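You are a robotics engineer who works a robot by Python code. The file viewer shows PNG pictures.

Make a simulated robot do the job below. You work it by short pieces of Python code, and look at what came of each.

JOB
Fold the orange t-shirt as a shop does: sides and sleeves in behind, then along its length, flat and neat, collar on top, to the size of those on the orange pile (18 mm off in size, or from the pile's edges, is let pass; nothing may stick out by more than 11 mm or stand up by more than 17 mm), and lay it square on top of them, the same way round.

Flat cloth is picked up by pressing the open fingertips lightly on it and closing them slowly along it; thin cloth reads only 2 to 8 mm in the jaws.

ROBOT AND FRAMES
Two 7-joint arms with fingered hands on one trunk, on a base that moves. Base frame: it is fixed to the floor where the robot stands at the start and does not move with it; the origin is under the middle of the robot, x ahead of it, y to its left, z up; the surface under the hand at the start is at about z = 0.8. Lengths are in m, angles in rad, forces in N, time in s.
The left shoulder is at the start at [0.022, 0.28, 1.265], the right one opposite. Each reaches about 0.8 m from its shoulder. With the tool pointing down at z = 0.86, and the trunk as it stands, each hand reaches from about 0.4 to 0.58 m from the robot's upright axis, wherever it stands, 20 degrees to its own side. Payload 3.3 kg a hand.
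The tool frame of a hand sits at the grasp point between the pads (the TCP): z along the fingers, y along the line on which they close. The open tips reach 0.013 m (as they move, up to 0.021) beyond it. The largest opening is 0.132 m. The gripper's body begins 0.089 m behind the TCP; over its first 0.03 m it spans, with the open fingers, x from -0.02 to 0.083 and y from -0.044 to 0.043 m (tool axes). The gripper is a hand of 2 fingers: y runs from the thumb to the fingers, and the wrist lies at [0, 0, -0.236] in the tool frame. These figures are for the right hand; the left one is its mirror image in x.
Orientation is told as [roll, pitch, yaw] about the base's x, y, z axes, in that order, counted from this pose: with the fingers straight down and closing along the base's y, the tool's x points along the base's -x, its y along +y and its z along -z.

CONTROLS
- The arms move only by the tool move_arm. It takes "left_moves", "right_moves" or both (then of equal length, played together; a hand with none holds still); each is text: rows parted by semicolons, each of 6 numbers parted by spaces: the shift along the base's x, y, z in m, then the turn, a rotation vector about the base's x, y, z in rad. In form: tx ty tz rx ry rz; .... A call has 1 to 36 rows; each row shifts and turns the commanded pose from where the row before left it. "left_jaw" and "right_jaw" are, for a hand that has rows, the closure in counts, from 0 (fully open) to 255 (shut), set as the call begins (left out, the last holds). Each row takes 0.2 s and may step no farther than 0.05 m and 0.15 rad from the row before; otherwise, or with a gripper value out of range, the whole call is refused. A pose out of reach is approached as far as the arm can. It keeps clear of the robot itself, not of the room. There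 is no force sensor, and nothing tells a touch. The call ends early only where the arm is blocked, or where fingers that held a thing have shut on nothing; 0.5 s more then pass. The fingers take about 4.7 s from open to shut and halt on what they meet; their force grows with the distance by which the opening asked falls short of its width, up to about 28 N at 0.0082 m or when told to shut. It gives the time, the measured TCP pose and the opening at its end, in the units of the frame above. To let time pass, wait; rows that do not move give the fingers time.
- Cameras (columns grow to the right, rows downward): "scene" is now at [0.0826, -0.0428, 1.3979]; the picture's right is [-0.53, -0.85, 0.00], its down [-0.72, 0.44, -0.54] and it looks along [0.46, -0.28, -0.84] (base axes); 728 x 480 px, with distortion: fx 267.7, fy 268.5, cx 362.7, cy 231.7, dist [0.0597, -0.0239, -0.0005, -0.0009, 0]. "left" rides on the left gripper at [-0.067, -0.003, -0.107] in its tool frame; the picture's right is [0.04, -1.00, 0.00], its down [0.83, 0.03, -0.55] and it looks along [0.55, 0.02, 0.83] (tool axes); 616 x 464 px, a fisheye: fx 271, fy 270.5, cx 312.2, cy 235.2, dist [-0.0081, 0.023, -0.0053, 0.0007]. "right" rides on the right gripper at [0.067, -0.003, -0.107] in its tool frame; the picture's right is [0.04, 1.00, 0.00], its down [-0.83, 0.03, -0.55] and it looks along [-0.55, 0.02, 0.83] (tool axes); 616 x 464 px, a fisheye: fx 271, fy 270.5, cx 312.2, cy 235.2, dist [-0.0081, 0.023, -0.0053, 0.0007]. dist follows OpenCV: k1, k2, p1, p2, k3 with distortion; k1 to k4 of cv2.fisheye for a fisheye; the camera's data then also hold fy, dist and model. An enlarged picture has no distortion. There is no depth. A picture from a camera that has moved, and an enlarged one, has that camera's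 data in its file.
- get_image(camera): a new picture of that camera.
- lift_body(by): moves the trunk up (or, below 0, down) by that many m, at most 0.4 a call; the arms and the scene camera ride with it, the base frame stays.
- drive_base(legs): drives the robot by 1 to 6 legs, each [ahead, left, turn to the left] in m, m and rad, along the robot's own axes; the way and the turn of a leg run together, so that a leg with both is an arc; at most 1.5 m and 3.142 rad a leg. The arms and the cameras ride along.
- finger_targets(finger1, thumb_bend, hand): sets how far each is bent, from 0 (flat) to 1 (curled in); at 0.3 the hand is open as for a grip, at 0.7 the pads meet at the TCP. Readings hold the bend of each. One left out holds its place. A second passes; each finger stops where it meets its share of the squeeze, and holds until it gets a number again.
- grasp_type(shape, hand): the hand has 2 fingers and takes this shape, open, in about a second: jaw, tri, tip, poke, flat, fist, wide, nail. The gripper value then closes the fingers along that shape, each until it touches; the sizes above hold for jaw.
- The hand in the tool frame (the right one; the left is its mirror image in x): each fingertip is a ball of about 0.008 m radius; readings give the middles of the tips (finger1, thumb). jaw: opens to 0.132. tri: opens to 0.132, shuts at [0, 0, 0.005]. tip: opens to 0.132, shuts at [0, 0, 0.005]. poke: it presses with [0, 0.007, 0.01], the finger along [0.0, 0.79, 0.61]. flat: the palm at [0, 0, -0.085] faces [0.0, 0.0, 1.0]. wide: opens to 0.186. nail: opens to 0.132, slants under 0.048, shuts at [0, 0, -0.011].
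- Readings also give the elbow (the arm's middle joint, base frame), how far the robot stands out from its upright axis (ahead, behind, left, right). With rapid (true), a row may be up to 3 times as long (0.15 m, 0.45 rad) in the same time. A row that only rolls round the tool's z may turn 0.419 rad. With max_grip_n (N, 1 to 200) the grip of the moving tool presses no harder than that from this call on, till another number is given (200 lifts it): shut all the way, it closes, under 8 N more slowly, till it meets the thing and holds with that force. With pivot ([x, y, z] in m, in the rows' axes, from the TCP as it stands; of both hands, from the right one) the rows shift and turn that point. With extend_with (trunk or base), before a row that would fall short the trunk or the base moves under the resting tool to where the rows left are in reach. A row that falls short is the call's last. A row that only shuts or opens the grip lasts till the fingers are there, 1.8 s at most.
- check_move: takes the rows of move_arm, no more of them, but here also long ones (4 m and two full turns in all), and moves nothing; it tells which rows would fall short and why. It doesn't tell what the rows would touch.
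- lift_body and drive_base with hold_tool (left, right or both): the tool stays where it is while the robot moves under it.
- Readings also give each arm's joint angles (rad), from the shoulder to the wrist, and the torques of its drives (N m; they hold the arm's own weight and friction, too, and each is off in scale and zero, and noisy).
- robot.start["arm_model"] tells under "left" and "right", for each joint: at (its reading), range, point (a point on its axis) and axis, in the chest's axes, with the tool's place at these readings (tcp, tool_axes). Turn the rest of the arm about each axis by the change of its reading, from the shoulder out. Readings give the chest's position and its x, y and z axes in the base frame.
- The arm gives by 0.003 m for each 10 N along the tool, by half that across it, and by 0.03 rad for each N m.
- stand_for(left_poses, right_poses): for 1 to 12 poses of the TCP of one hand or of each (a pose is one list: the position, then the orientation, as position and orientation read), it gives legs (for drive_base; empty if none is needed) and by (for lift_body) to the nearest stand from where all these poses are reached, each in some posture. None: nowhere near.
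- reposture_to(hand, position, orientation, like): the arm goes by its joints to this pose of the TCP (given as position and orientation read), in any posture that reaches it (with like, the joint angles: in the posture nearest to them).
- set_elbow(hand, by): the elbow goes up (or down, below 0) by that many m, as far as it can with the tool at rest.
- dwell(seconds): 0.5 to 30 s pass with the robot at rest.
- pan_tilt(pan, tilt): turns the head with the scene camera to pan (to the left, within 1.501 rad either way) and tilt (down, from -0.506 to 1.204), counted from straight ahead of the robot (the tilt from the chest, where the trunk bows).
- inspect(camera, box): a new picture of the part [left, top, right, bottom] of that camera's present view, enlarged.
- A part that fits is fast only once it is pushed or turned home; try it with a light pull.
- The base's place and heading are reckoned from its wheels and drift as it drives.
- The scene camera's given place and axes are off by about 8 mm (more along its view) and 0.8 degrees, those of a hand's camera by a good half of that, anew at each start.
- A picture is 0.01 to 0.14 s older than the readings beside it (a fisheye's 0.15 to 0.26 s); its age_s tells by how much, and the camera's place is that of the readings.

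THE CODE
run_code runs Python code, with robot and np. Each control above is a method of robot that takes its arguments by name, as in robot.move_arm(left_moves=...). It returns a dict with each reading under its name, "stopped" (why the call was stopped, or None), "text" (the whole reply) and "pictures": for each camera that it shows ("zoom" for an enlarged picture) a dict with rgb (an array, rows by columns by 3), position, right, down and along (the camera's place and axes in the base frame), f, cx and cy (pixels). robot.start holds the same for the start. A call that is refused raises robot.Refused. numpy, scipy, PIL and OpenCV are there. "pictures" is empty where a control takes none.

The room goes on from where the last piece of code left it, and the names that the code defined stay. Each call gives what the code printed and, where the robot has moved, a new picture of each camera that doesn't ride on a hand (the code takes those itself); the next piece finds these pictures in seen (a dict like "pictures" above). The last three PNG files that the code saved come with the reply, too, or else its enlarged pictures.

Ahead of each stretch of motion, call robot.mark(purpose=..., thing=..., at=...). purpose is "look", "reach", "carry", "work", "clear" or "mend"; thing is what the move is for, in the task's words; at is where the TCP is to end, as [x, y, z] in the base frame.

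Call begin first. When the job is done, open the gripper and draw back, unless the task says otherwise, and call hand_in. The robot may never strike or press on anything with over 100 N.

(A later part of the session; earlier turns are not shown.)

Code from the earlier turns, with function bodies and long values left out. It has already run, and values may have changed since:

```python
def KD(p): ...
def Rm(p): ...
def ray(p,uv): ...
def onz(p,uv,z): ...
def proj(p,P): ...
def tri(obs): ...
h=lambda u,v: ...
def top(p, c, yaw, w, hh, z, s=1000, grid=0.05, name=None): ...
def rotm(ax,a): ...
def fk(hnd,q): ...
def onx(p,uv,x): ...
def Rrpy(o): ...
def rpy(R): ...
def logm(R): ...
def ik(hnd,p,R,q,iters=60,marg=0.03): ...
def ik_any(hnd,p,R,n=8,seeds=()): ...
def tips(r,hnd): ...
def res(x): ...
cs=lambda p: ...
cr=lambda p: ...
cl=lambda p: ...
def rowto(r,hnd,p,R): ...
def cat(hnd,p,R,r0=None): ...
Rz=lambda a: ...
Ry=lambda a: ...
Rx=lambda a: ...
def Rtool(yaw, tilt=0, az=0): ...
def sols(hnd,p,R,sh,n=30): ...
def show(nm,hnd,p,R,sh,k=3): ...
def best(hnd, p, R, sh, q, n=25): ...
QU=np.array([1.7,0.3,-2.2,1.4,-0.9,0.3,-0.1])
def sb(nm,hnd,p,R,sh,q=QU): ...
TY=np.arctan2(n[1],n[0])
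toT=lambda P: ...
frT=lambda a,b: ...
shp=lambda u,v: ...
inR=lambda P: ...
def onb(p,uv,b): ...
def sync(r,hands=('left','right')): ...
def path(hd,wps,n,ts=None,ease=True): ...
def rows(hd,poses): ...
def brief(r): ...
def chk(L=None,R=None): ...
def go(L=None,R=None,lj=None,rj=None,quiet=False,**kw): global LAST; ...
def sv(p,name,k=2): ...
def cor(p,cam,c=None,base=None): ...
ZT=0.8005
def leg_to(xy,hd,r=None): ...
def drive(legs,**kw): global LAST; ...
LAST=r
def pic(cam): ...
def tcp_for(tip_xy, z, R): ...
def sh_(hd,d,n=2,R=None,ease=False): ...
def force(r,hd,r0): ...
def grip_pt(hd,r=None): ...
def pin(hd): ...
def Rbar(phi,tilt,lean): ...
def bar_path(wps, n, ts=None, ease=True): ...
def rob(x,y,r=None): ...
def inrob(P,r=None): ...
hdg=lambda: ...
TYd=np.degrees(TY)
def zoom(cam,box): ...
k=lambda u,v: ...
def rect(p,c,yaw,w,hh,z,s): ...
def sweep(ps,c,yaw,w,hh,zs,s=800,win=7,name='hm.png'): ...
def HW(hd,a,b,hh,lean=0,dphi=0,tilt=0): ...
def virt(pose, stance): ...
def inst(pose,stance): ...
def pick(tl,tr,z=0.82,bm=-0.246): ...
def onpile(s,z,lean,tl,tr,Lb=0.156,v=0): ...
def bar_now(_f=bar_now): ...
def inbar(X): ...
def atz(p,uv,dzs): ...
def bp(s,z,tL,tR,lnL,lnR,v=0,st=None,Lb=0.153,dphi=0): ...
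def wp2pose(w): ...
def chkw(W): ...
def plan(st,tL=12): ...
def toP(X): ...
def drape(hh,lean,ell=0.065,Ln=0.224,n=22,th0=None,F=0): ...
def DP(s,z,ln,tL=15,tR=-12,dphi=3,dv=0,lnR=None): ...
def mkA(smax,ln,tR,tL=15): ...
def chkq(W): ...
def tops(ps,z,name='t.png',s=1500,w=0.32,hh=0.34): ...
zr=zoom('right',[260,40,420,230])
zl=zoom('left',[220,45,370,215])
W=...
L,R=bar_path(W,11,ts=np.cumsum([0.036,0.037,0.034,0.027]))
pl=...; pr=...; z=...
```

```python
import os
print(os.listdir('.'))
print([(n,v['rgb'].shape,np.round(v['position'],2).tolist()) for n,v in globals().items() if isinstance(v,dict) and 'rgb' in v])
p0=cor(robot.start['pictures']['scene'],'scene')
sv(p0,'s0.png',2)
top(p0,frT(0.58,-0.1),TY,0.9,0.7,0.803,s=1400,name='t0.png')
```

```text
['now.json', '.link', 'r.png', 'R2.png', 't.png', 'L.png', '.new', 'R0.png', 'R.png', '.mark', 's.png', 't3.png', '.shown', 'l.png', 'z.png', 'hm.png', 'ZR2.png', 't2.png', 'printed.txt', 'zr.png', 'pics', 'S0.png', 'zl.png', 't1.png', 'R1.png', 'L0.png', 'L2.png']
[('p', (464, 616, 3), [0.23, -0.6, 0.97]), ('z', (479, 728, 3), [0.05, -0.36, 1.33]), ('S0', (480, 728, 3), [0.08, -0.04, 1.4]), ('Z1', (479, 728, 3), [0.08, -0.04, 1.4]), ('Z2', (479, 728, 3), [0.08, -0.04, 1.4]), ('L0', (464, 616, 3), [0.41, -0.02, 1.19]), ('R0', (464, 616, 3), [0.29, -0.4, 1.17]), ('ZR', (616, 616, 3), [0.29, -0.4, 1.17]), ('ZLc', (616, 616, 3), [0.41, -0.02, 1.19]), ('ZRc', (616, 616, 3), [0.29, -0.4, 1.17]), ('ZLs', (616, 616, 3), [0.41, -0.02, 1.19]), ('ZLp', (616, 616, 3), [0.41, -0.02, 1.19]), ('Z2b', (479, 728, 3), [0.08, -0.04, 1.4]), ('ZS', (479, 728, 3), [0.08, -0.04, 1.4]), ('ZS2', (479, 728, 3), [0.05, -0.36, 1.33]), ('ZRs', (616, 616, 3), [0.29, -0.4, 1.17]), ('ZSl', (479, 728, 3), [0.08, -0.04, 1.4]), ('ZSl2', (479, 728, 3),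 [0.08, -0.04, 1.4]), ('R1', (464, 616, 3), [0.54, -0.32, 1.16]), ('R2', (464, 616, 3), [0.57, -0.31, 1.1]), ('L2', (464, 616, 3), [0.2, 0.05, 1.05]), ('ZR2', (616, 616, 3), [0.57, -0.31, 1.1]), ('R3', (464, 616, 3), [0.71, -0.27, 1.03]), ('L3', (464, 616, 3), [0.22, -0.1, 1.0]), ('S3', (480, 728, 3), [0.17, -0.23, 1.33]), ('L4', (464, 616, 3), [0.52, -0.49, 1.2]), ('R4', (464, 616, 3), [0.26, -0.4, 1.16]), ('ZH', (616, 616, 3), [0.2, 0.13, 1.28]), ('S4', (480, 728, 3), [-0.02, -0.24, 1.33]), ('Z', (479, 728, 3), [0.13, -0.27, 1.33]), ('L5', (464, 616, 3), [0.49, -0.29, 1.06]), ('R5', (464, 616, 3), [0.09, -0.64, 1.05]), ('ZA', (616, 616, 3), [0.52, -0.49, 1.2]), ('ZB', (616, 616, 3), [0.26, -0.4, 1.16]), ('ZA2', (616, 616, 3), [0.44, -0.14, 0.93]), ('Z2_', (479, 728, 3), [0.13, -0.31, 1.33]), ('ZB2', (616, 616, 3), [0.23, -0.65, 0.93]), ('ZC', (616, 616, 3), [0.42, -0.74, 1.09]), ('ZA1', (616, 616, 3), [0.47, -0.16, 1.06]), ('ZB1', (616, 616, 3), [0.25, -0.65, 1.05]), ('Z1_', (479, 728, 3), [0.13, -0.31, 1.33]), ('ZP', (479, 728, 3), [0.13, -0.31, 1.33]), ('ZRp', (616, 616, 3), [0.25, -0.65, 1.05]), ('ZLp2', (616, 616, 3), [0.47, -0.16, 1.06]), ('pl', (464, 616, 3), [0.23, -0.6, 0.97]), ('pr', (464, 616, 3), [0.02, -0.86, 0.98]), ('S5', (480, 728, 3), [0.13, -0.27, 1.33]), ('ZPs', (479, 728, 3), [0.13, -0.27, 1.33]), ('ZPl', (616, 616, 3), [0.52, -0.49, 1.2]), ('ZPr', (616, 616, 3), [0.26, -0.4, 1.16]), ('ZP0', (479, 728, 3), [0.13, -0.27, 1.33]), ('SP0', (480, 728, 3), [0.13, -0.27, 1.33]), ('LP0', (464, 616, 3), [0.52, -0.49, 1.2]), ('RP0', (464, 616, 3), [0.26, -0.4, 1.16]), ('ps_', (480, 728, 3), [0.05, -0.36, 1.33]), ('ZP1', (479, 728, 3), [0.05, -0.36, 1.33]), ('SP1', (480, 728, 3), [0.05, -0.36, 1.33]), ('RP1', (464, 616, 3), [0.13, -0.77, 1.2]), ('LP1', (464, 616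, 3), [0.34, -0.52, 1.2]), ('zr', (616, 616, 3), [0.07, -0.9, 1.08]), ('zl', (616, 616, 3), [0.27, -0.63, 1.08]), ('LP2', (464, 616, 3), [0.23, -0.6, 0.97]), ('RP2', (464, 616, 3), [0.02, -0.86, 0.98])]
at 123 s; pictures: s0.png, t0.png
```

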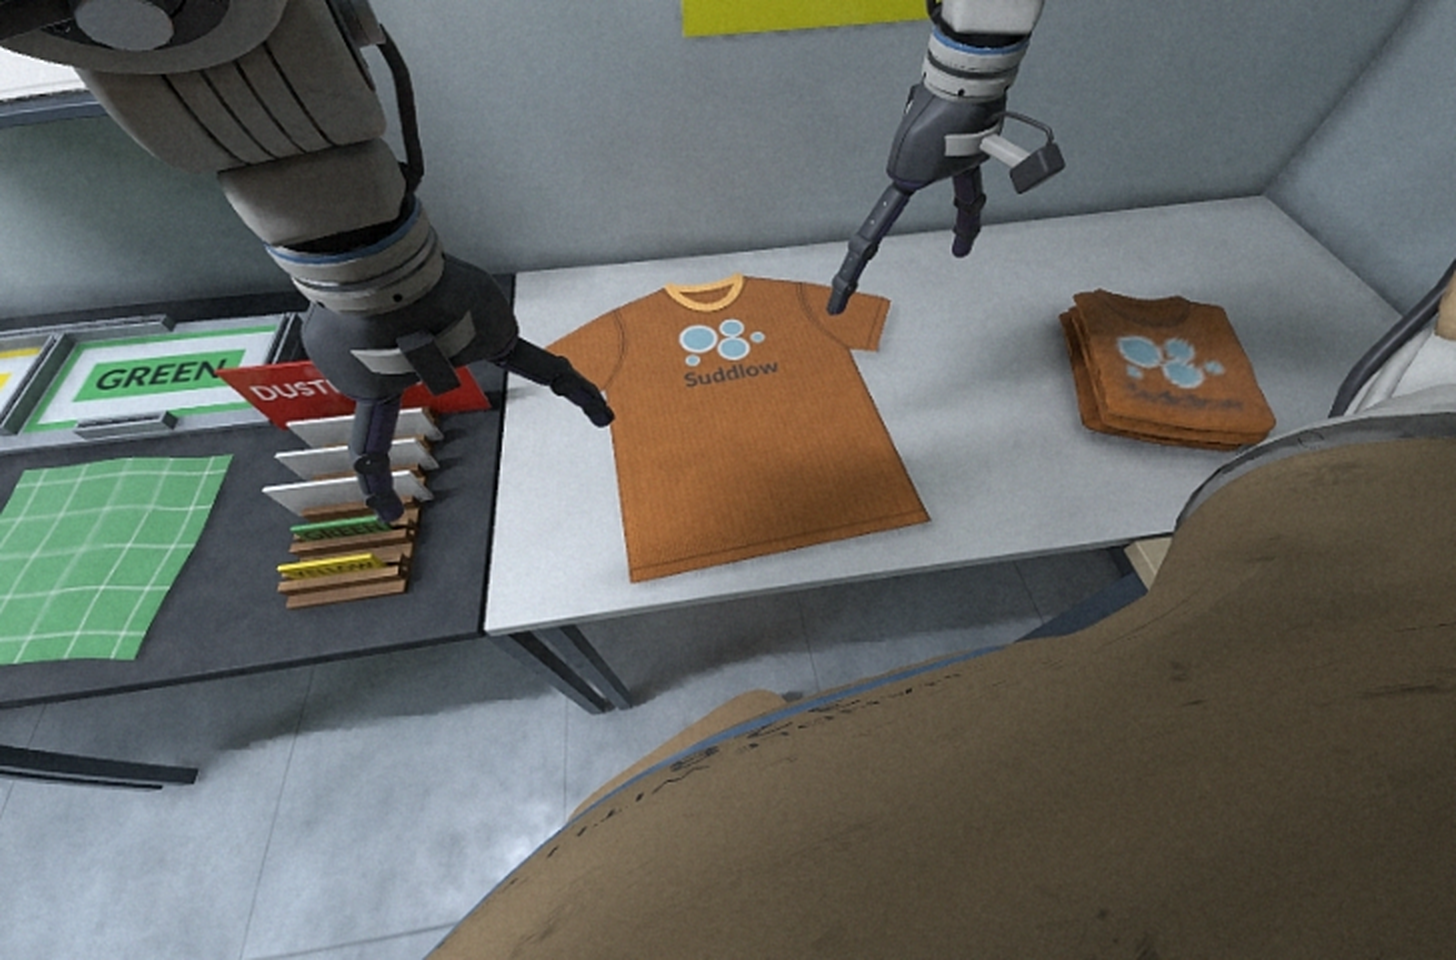

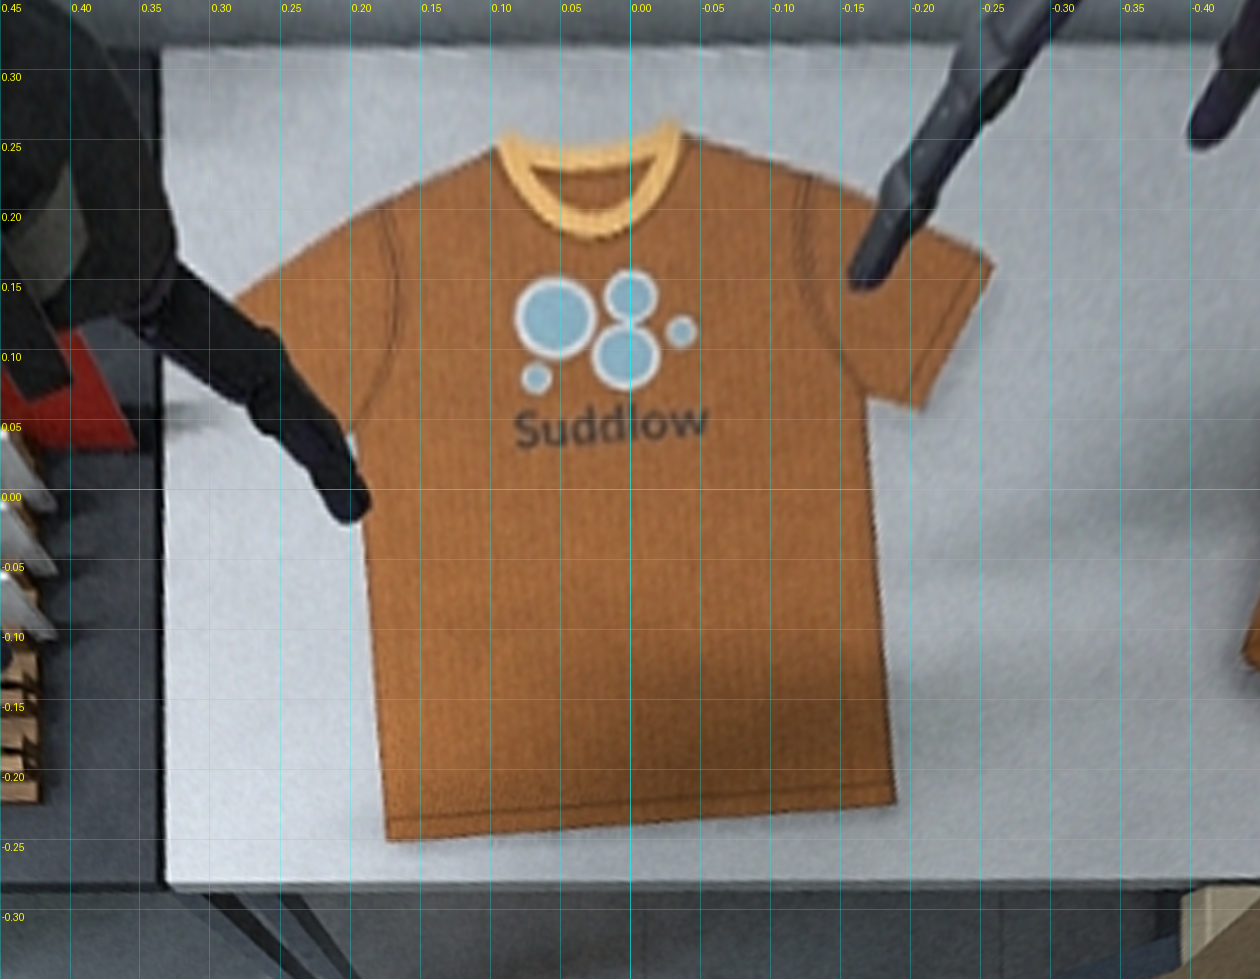

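```python
qL=np.array(LAST['left_joint angles']);qR=np.array(LAST['right_joint angles'])
for ps in(-30,-36,-42,-47):
    st=(0.158,-0.222,ps);print('== heading',ps)
    for sh in(1.12,1.2):
        row=[]
        for ln in(0,15,30,45):
            for hd,i,ts_ in(('left',0,(25,40)),('right',1,(-5,-20))):
                for t in ts_:
                    p,R=inst(wp2pose(bp(0.06,0.90,t,t,ln,ln))[i],st)
                    m=best(hd,p,R,sh,qL if i==0 else qR,8)[1]
                    row.append('%s%d/%d:%s'%(hd[0],ln,t,'--' if m<0 else '%.2f'%m))
        print(sh,' '.join(row))
```

```text
== heading -30
1.12 l0/25:-- l0/40:-- r0/-5:-- r0/-20:-- l15/25:-- l15/40:0.11 r15/-5:-- r15/-20:-- l30/25:-- l30/40:0.29 r30/-5:0.55 r30/-20:0.61 l45/25:0.14 l45/40:0.38 r45/-5:0.72 r45/-20:0.81
1.2 l0/25:-- l0/40:-- r0/-5:-- r0/-20:-- l15/25:-- l15/40:0.01 r15/-5:-- r15/-20:-- l30/25:-- l30/40:0.26 r30/-5:0.62 r30/-20:0.65 l45/25:0.14 l45/40:0.35 r45/-5:0.84 r45/-20:0.91
== heading -36
1.12 l0/25:-- l0/40:0.18 r0/-5:-- r0/-20:-- l15/25:0.00 l15/40:0.37 r15/-5:-- r15/-20:-- l30/25:0.19 l30/40:0.49 r30/-5:0.56 r30/-20:0.30 l45/25:0.29 l45/40:0.54 r45/-5:0.74 r45/-20:0.83
1.2 l0/25:-- l0/40:-- r0/-5:-- r0/-20:-- l15/25:-- l15/40:0.34 r15/-5:-- r15/-20:-- l30/25:0.21 l30/40:0.47 r30/-5:0.56 r30/-20:0.21 l45/25:0.30 l45/40:0.52 r45/-5:0.84 r45/-20:0.85
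== heading -42
1.12 l0/25:-- l0/40:0.46 r0/-5:-- r0/-20:-- l15/25:0.26 l15/40:0.59 r15/-5:-- r15/-20:-- l30/25:0.37 l30/40:0.65 r30/-5:0.06 r30/-20:-- l45/25:0.40 l45/40:0.69 r45/-5:0.70 r45/-20:0.66
1.2 l0/25:-- l0/40:0.41 r0/-5:-- r0/-20:-- l15/25:0.25 l15/40:0.58 r15/-5:-- r15/-20:-- l30/25:0.40 l30/40:0.65 r30/-5:-- r30/-20:-- l45/25:0.45 l45/40:0.68 r45/-5:0.67 r45/-20:0.51
== heading -47
1.12 l0/25:0.26 l0/40:0.67 r0/-5:-- r0/-20:-- l15/25:0.47 l15/40:0.74 r15/-5:-- r15/-20:-- l30/25:0.50 l30/40:0.74 r30/-5:-- r30/-20:-- l45/25:0.45 l45/40:0.77 r45/-5:0.49 r45/-20:0.30
1.2 l0/25:0.26 l0/40:0.64 r0/-5:-- r0/-20:-- l15/25:0.47 l15/40:0.75 r15/-5:-- r15/-20:-- l30/25:0.52 l30/40:0.79 r30/-5:-- r30/-20:-- l45/25:0.56 l45/40:0.80 r45/-5:0.44 r45/-20:--
at 123 s; pictures: none, as the robot has not moved
```

```python
def rp(x,y,z,tL,tR,lnL,lnR=None,Lb=0.153,dphi=0):
    c=rob(x,y);return [c[0],c[1],z,hdg()-90+dphi,Lb,tL,tR,lnL,lnL if lnR is None else lnR]
for z_,ts_ in((0.82,(12,30,45)),(0.96,(12,30))):
  for t in ts_:
    print('z',z_,'tilt',t)
    for ln in(-30,-15,0,20,45,65):
        row=[]
        for x in(0.22,0.28,0.34,0.40,0.46,0.52,0.56,0.60,0.64):
            p,R=inst(wp2pose(rp(x,0,z_,t,-t,ln))[1],(*toT(LAST['robot x, y, heading'][:2]),hdg()-TYd))
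            m=best('right',p,R,1.205,QU,6)[1];row.append('  -- ' if m<0 else '%5.2f'%m)
        print('  lean %3d'%ln,' '.join(row))
```

```text
z 0.82 tilt 12
  lean -30  0.52  0.46  0.22   --    --    --    --    --    -- 
  lean -15  0.53  0.53  0.50  0.32   --    --    --    --    -- 
  lean   0  0.34  0.52  0.53  0.52  0.39   --    --    --    -- 
  lean  20  0.14  0.30  0.49  0.54  0.57  0.52  0.37   --    -- 
  lean  45   --    --   0.00  0.53  0.72  0.73  0.68  0.59  0.45
  lean  65   --    --   0.15  0.31   --   0.27  0.39  0.46  0.52
z 0.82 tilt 30
  lean -30  0.64  0.62  0.53  0.13   --    --    --    --    -- 
  lean -15  0.49  0.67  0.65  0.59  0.18   --    --    --    -- 
  lean   0  0.28  0.49  0.70  0.69  0.66  0.22   --    --    -- 
  lean  20  0.09  0.26  0.47  0.71  0.79  0.75  0.59   --    -- 
  lean  45  0.11  0.04  0.33  0.50  0.72  0.90  0.85  0.74  0.56
  lean  65   --    --   0.00  0.60  0.63  0.63  0.63  0.69  0.64
z 0.82 tilt 45
  lean -30  0.73  0.75  0.70  0.43   --    --    --    --    -- 
  lean -15  0.52  0.75  0.78  0.73  0.40   --    --    --    -- 
  lean   0  0.34  0.55  0.79  0.84  0.78  0.28   --    --    -- 
  lean  20  0.19  0.36  0.56  0.81  0.96  0.80  0.58   --    -- 
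  lean  45  0.20  0.30  0.45  0.64  0.87  0.98  0.86  0.70   -- 
  lean  65   --   0.43  0.54  0.70  0.81  0.83  0.85  0.74   -- 
z 0.96 tilt 12
  lean -30  0.58  0.49  0.32   --    --    --    --    --    -- 
  lean -15  0.39  0.56  0.50  0.37   --    --    --    --    -- 
  lean   0  0.15  0.38  0.55  0.51  0.43  0.01   --    --    -- 
  lean  20   --   0.08  0.31  0.54  0.53  0.51  0.42  0.20   -- 
  lean  45   --    --   0.03  0.24  0.47  0.56  0.60  0.62  0.56
  lean  65   --    --    --    --   0.09  0.58  0.68  0.70  0.70
z 0.96 tilt 30
  lean -30  0.48  0.64  0.55  0.34   --    --    --    --    -- 
  lean -15  0.25  0.51  0.64  0.59  0.38   --    --    --    -- 
  lean   0  0.02  0.27  0.54  0.66  0.61  0.47   --    --    -- 
  lean  20   --    --   0.23  0.49  0.69  0.69  0.68  0.49   -- 
  lean  45   --    --    --   0.20  0.44  0.71  0.89  0.86  0.74
  lean  65   --    --    --   0.07  0.34  0.57  0.75  0.89  0.86
at 123 s; pictures: none, as the robot has not moved
```

```python
def tp(a,b,z,tL,tR,lnL,lnR=None,Lb=0.153,dphi=0,st=None):
    P=np.r_[frT(a,b),z];phi=TYd-90+dphi
    if st:
        P,_=virt((P,np.eye(3)),st);phi+=hdg()-(TYd+st[2])
    return [P[0],P[1],z,phi,Lb,tL,tR,lnL,lnL if lnR is None else lnR]
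Wl=[bp(-0.06,0.96,16,-12,30,30,v=-0.005),bp(-0.03,1.04,16,-12,33,33,v=0.01,dphi=-3),rp(0.47,0.0,1.105,16,-14,28,dphi=14),rp(0.42,0,1.115,14,-14,22)]
st=(-0.12,-0.17,0)
Wd=[tp(a,-0.17,z,14,-14,l,st=st) for a,z,l in((0.22,1.04,10),(0.22,0.975,5),(0.30,0.965,5),(0.36,0.935,10),(0.42,0.885,18),(0.47,0.845,28))]
print(chkq(Wl+Wd))
print([np.round(toP(w[:3]),3) for w in Wl])
```

```text
every row is in reach
[array([-0.06 , -0.005,  0.96 ]), array([-0.03,  0.01,  1.04]), array([-0.08 ,  0.072,  1.105]), array([-0.123,  0.098,  1.115])]
at 123 s; pictures: scene
```

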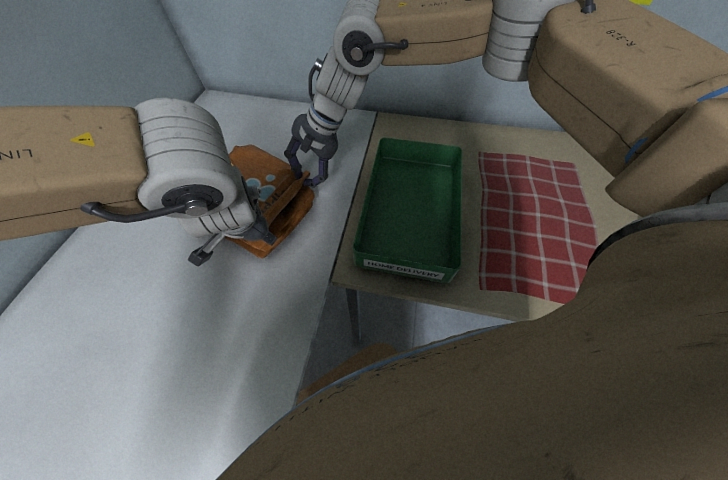

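```python
L,R=bar_path(Wl,20,ts=np.cumsum([0.08,0.085,0.10,0.06]))
if chk(L,R):
    robot.mark(purpose='mend',thing='orange t-shirt, too wide at the shoulders: back to the table to draw the sleeves in',at=[float(v) for v in Wl[-1][:3]])
    r=go(L,R)
    pl=pic('left');pr=pic('right');sv(pl,'l.png',1);sv(pr,'r.png',1);ps_=pic('scene');sv(ps_,'s.png',2)
```

```text
every row is in reach
left fingertips at the last pose, as now bent (base frame): [[0.264, -0.622, 1.11], [0.27, -0.637, 1.119]]
right fingertips at the last pose, as now bent (base frame): [[0.121, -0.673, 1.11], [0.126, -0.689, 1.118]]
t 128.2 stopped None base [0.055, -0.2595, -1.23] chest [0.06, -0.2711, 1.2061]
  left [0.272, -0.639, 1.122] T [ 0.5016 -0.4803] err [0.0002 0.     0.0002] 0.004 gap 0.0104 
     q [2.314, 0.316, -1.742, 1.843, -1.166, 0.288, 0.026] tau [12.42, 0.08, 6.16, -3.15, 0.3, -0.22, 0.03] 
     tips [[0.0004, 0.0233, 0.0044], [0.0007, 0.0039, 0.0019]] [0.62, 0.7]
  right [0.1265, -0.6913, 1.1217] T [ 0.3884 -0.5857] err [-0.0002 -0.0002  0.    ] 0.004 gap 0.0104 
     q [2.264, 0.328, -1.676, 1.833, -1.234, 0.265, -0.003] tau [12.01, 0.91, 4.75, -2.47, 0.19, -0.34, 0.03] 
     tips [[-0.0001, 0.0221, 0.0042], [-0.0004, 0.004, 0.0019]] [0.62, 0.7]
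at 129 s; pictures: scene, l.png, r.png, s.png
```

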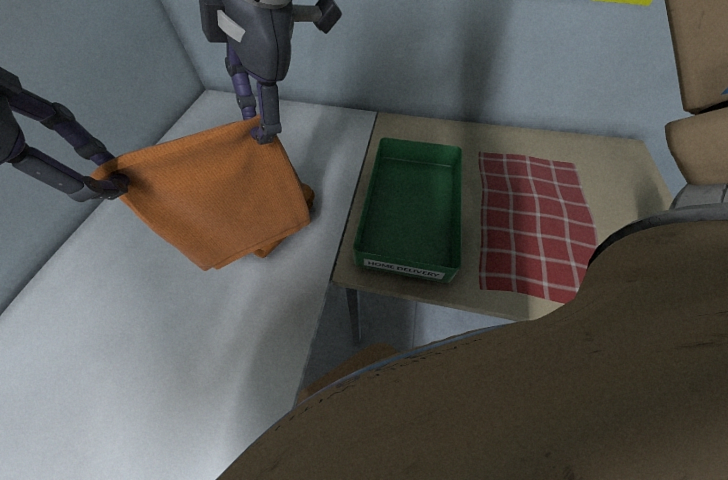

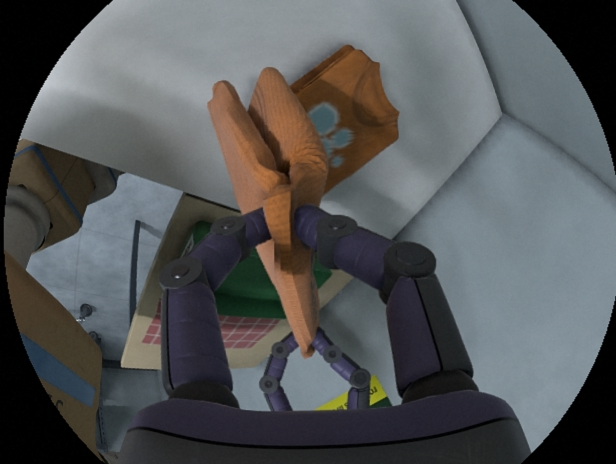

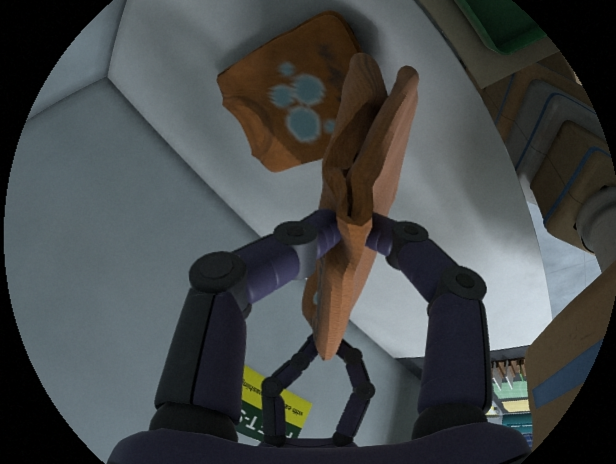

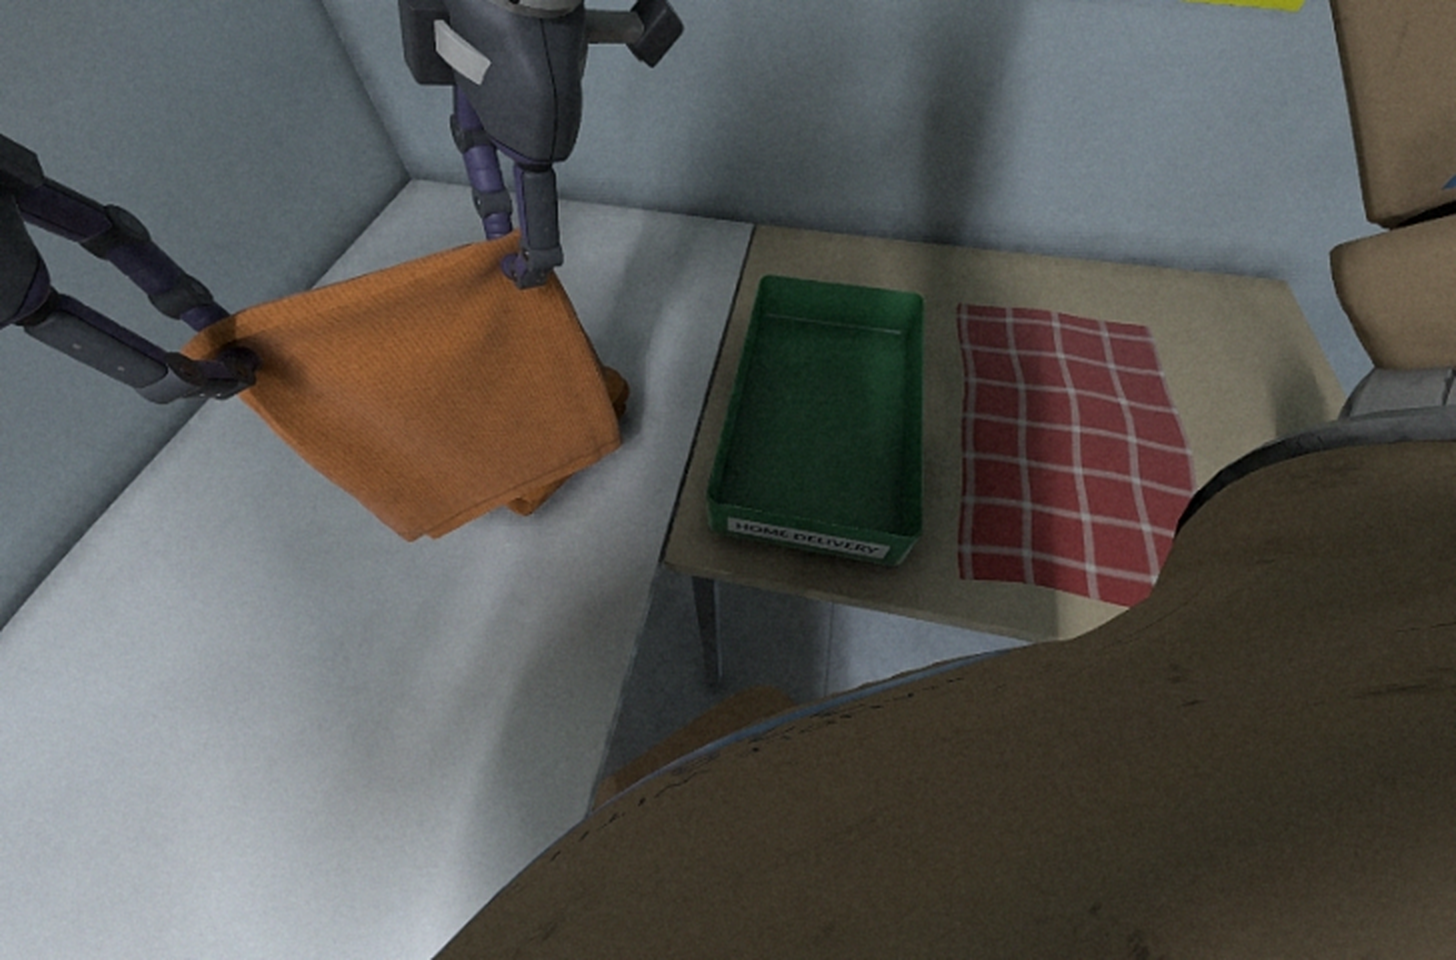

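```python
lg=leg_to(frT(-0.12,-0.17),TY);print(lg)
r=drive([lg])
print(toT(bar_now()[:2]),bar_now())
pl=pic('left');pr=pic('right');sv(pl,'l.png',2);sv(pr,'r.png',2);ps_=pic('scene');sv(ps_,'s.png',2)
```

```text
[-0.27640461305266156, -0.06834424923917623, 0.8254000844217821]
t 131.4 stopped None base [-0.1721, -0.1151, -0.393] chest [-0.1666, -0.1154, 1.2061]
  left [0.2482, -0.2051, 1.1222] T [ 0.3089 -0.0908] err [0. 0. 0.] 0.000 gap 0.0104 
     q [2.314, 0.316, -1.742, 1.843, -1.166, 0.288, 0.024] tau [12.71, 1.03, 6.09, -3.67, 0.24, -0.23, 0.05] 
     tips [[0.0004, 0.0233, 0.0044], [0.0007, 0.0039, 0.0019]] [0.62, 0.7]
  right [0.1897, -0.3479, 1.1219] T [ 0.3113 -0.2451] err [0. 0. 0.] 0.000 gap 0.0104 
     q [2.264, 0.328, -1.674, 1.833, -1.234, 0.264, -0.002] tau [11.92, 0.42, 4.13, -2.68, 0.21, -0.36, -0.13] 
     tips [[-0.0001, 0.0221, 0.0042], [0.0001, 0.0041, 0.0009]] [0.62, 0.7]
base T [-0.1129 -0.1736] 0.6646262053399372
[ 0.2997 -0.1685] [   0.2092   -0.2729    1.1153 -112.5079    0.1532   14.0585  -14.1544
   22.1922   22.0542]
at 133 s; pictures: scene, l.png, r.png, s.png
```

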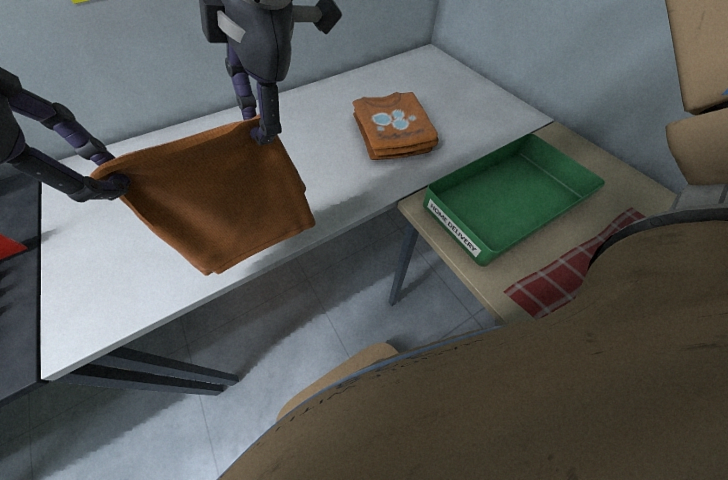

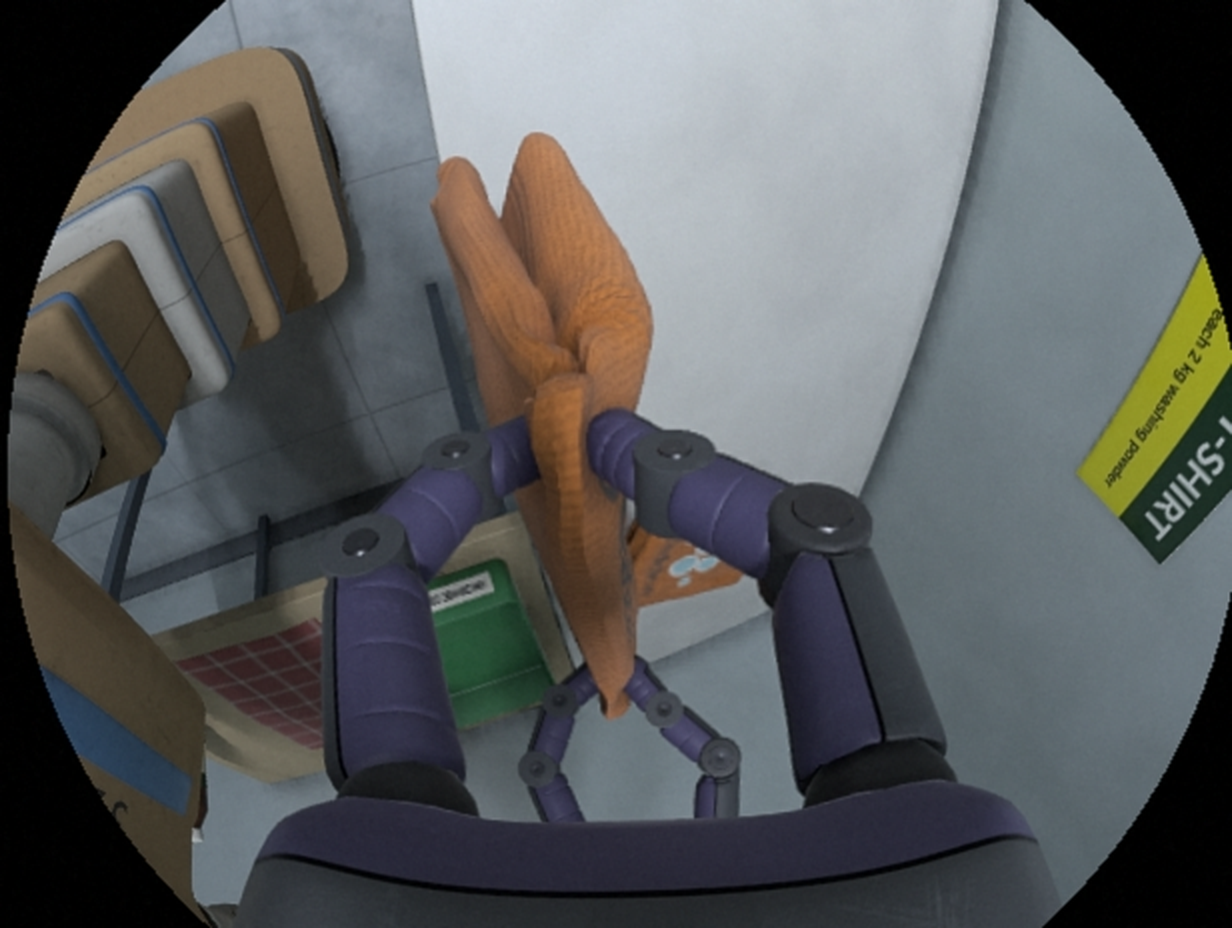

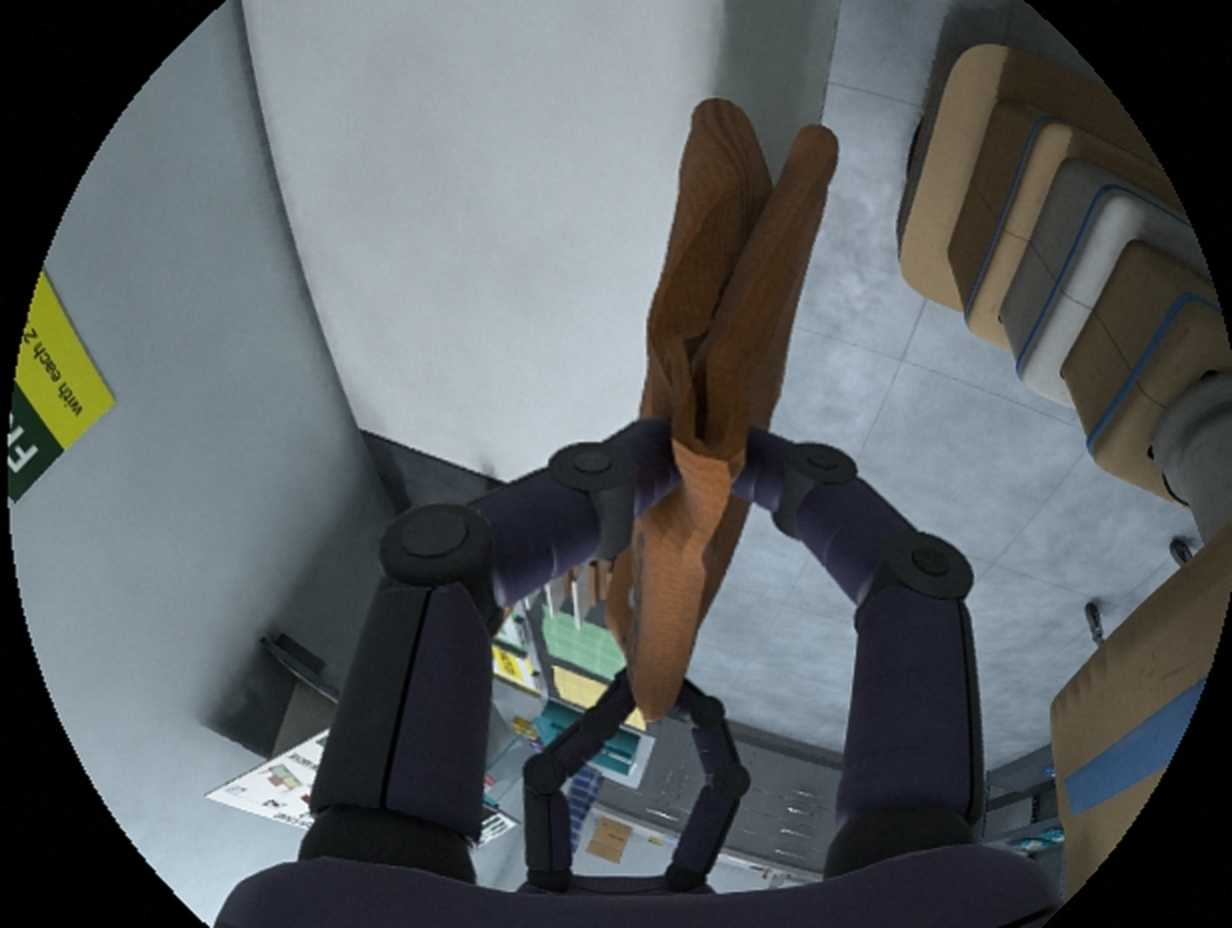

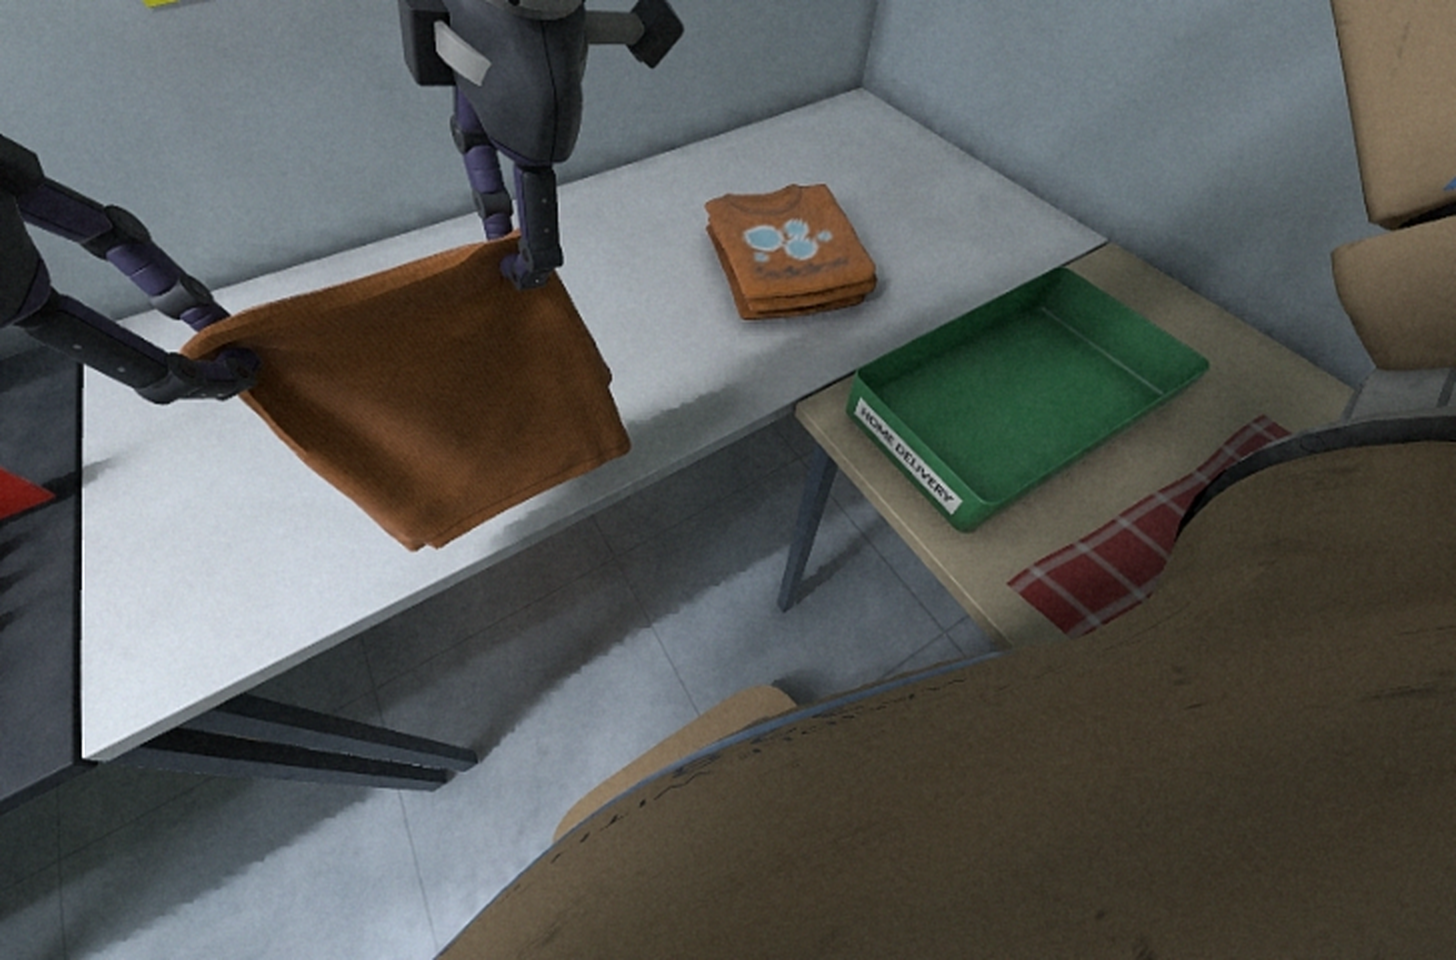

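```python
def T3(X):return np.r_[toT(X[:2]),X[2]]
for p,uvs in((ps_,[(85,756),(300,653),(560,527),(790,404)]),(pl,[(412,5),(436,150)]),(pr,[(840,5),(826,110)])):
    print([np.round(toT(X[:2]),3).tolist() for X in onz(p,[h(*uv) for uv in uvs],ZT)])
for nm,obs in(('hemL',[(ps_,h(413,548)),(pl,h(455,158))]),('hemR',[(ps_,h(628,450)),(pr,h(820,127))]),('shR',[(ps_,h(610,376)),(pr,h(715,101))])):
    X,e=tri(obs);print(nm,np.round(T3(X),3),np.round(inbar(X),3),e)
# column: front corners of the top box
for nm,obs in(('topbox FL',[(pl,h(70,297)),(pr,h(1092,452))]),('topbox FR',[(pl,h(165,448)),(pr,h(1188,298))]),('box2 FL',[(pl,h(148,190)),(pr,h(1020,380))]),('box2 FR',[(pl,h(233,370)),(pr,h(1110,188))]),('base FL',[(pl,h(285,52)),(pr,h(915,290))])):
    X,e=tri(obs);print(nm,np.round(inrob(X),3),round(X[2],3),e)
```

```text
[[0.297, 0.237], [0.295, 0.067], [0.293, -0.188], [0.306, -0.501]]
[[0.297, 0.029], [0.298, -0.079]]
[[0.303, -0.362], [0.3, -0.286]]
hemL [ 0.302 -0.071  0.872] [-0.097  0.003 -0.243] [0.0029, 0.0029]
hemR [ 0.298 -0.283  0.871] [ 0.115 -0.003 -0.244] [0.0001, 0.0001]
shR [ 0.346 -0.296  0.932] [ 0.128  0.045 -0.184] [0.0011, 0.0011]
topbox FL [0.086 0.086] 0.784 [0.0034, 0.0034]
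topbox FR [ 0.085 -0.086] 0.781 [0.0013, 0.0013]
box2 FL [0.125 0.121] 0.638 [0.0038, 0.0038]
box2 FR [ 0.115 -0.121] 0.612 [0.0032, 0.0032]
base FL [0.225 0.213] 0.266 [0.0177, 0.0177]
at 133 s; pictures: none, as the robot has not moved
```

```python
b0=-0.172
Wd=[tp(a,b0,z,12,-14,l,dphi=dp) for a,z,l,dp in((0.24,1.055,12,0),(0.228,0.99,6,0),(0.29,0.976,5,-1),(0.35,0.948,9,-1.5),(0.41,0.905,17,-1.5),(0.452,0.868,24,-1.5),(0.472,0.85,28,-1.5))]
L,R=bar_path(Wd,28,ts=np.cumsum([0.07,0.06,0.065,0.066,0.074,0.056,0.03]))
if chk(L,R):
    robot.mark(purpose='mend',thing='orange t-shirt, laid face down at the table edge',at=[float(v) for v in Wd[-1][:3]])
    r=go(L,R)
    pl=pic('left');pr=pic('right');sv(pl,'l.png',2);sv(pr,'r.png',2);ps_=pic('scene');z=zoom('scene',[110,130,370,330]);sv(z,'z.png',2)
```

```text
every row is in reach
left fingertips at the last pose, as now bent (base frame): [[0.39, -0.271, 0.843], [0.405, -0.278, 0.854]]
right fingertips at the last pose, as now bent (base frame): [[0.328, -0.41, 0.844], [0.341, -0.416, 0.855]]
t 139.5 stopped None base [-0.1718, -0.1152, -0.393] chest [-0.1647, -0.1162, 1.2062]
  left [0.4077, -0.2782, 0.8572] T [ 0.4843 -0.0952] err [ 0.0007 -0.0007 -0.0007] 0.005 gap 0.01 
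     q [1.632, 0.007, -2.161, 0.97, -0.651, 0.037, -0.538] tau [17.75, 0.28, 5.03, -2.17, 0.63, -0.32, 0.09] 
     tips [[0.0004, 0.0233, 0.0044], [0.0007, 0.0039, 0.0019]] [0.62, 0.7]
  right [0.3441, -0.4183, 0.8576] T [ 0.481  -0.2491] err [ 0.0009 -0.0006 -0.0002] 0.001 gap 0.0104 
     q [1.613, 0.094, -2.068, 1.063, -0.686, -0.061, -0.532] tau [16.77, -0.09, 3.75, -0.94, 0.61, -0.39, 0.03] 
     tips [[-0.0001, 0.0221, 0.0042], [0.0001, 0.0041, 0.0009]] [0.62, 0.7]
at 140 s; pictures: scene, l.png, r.png, z.png
```

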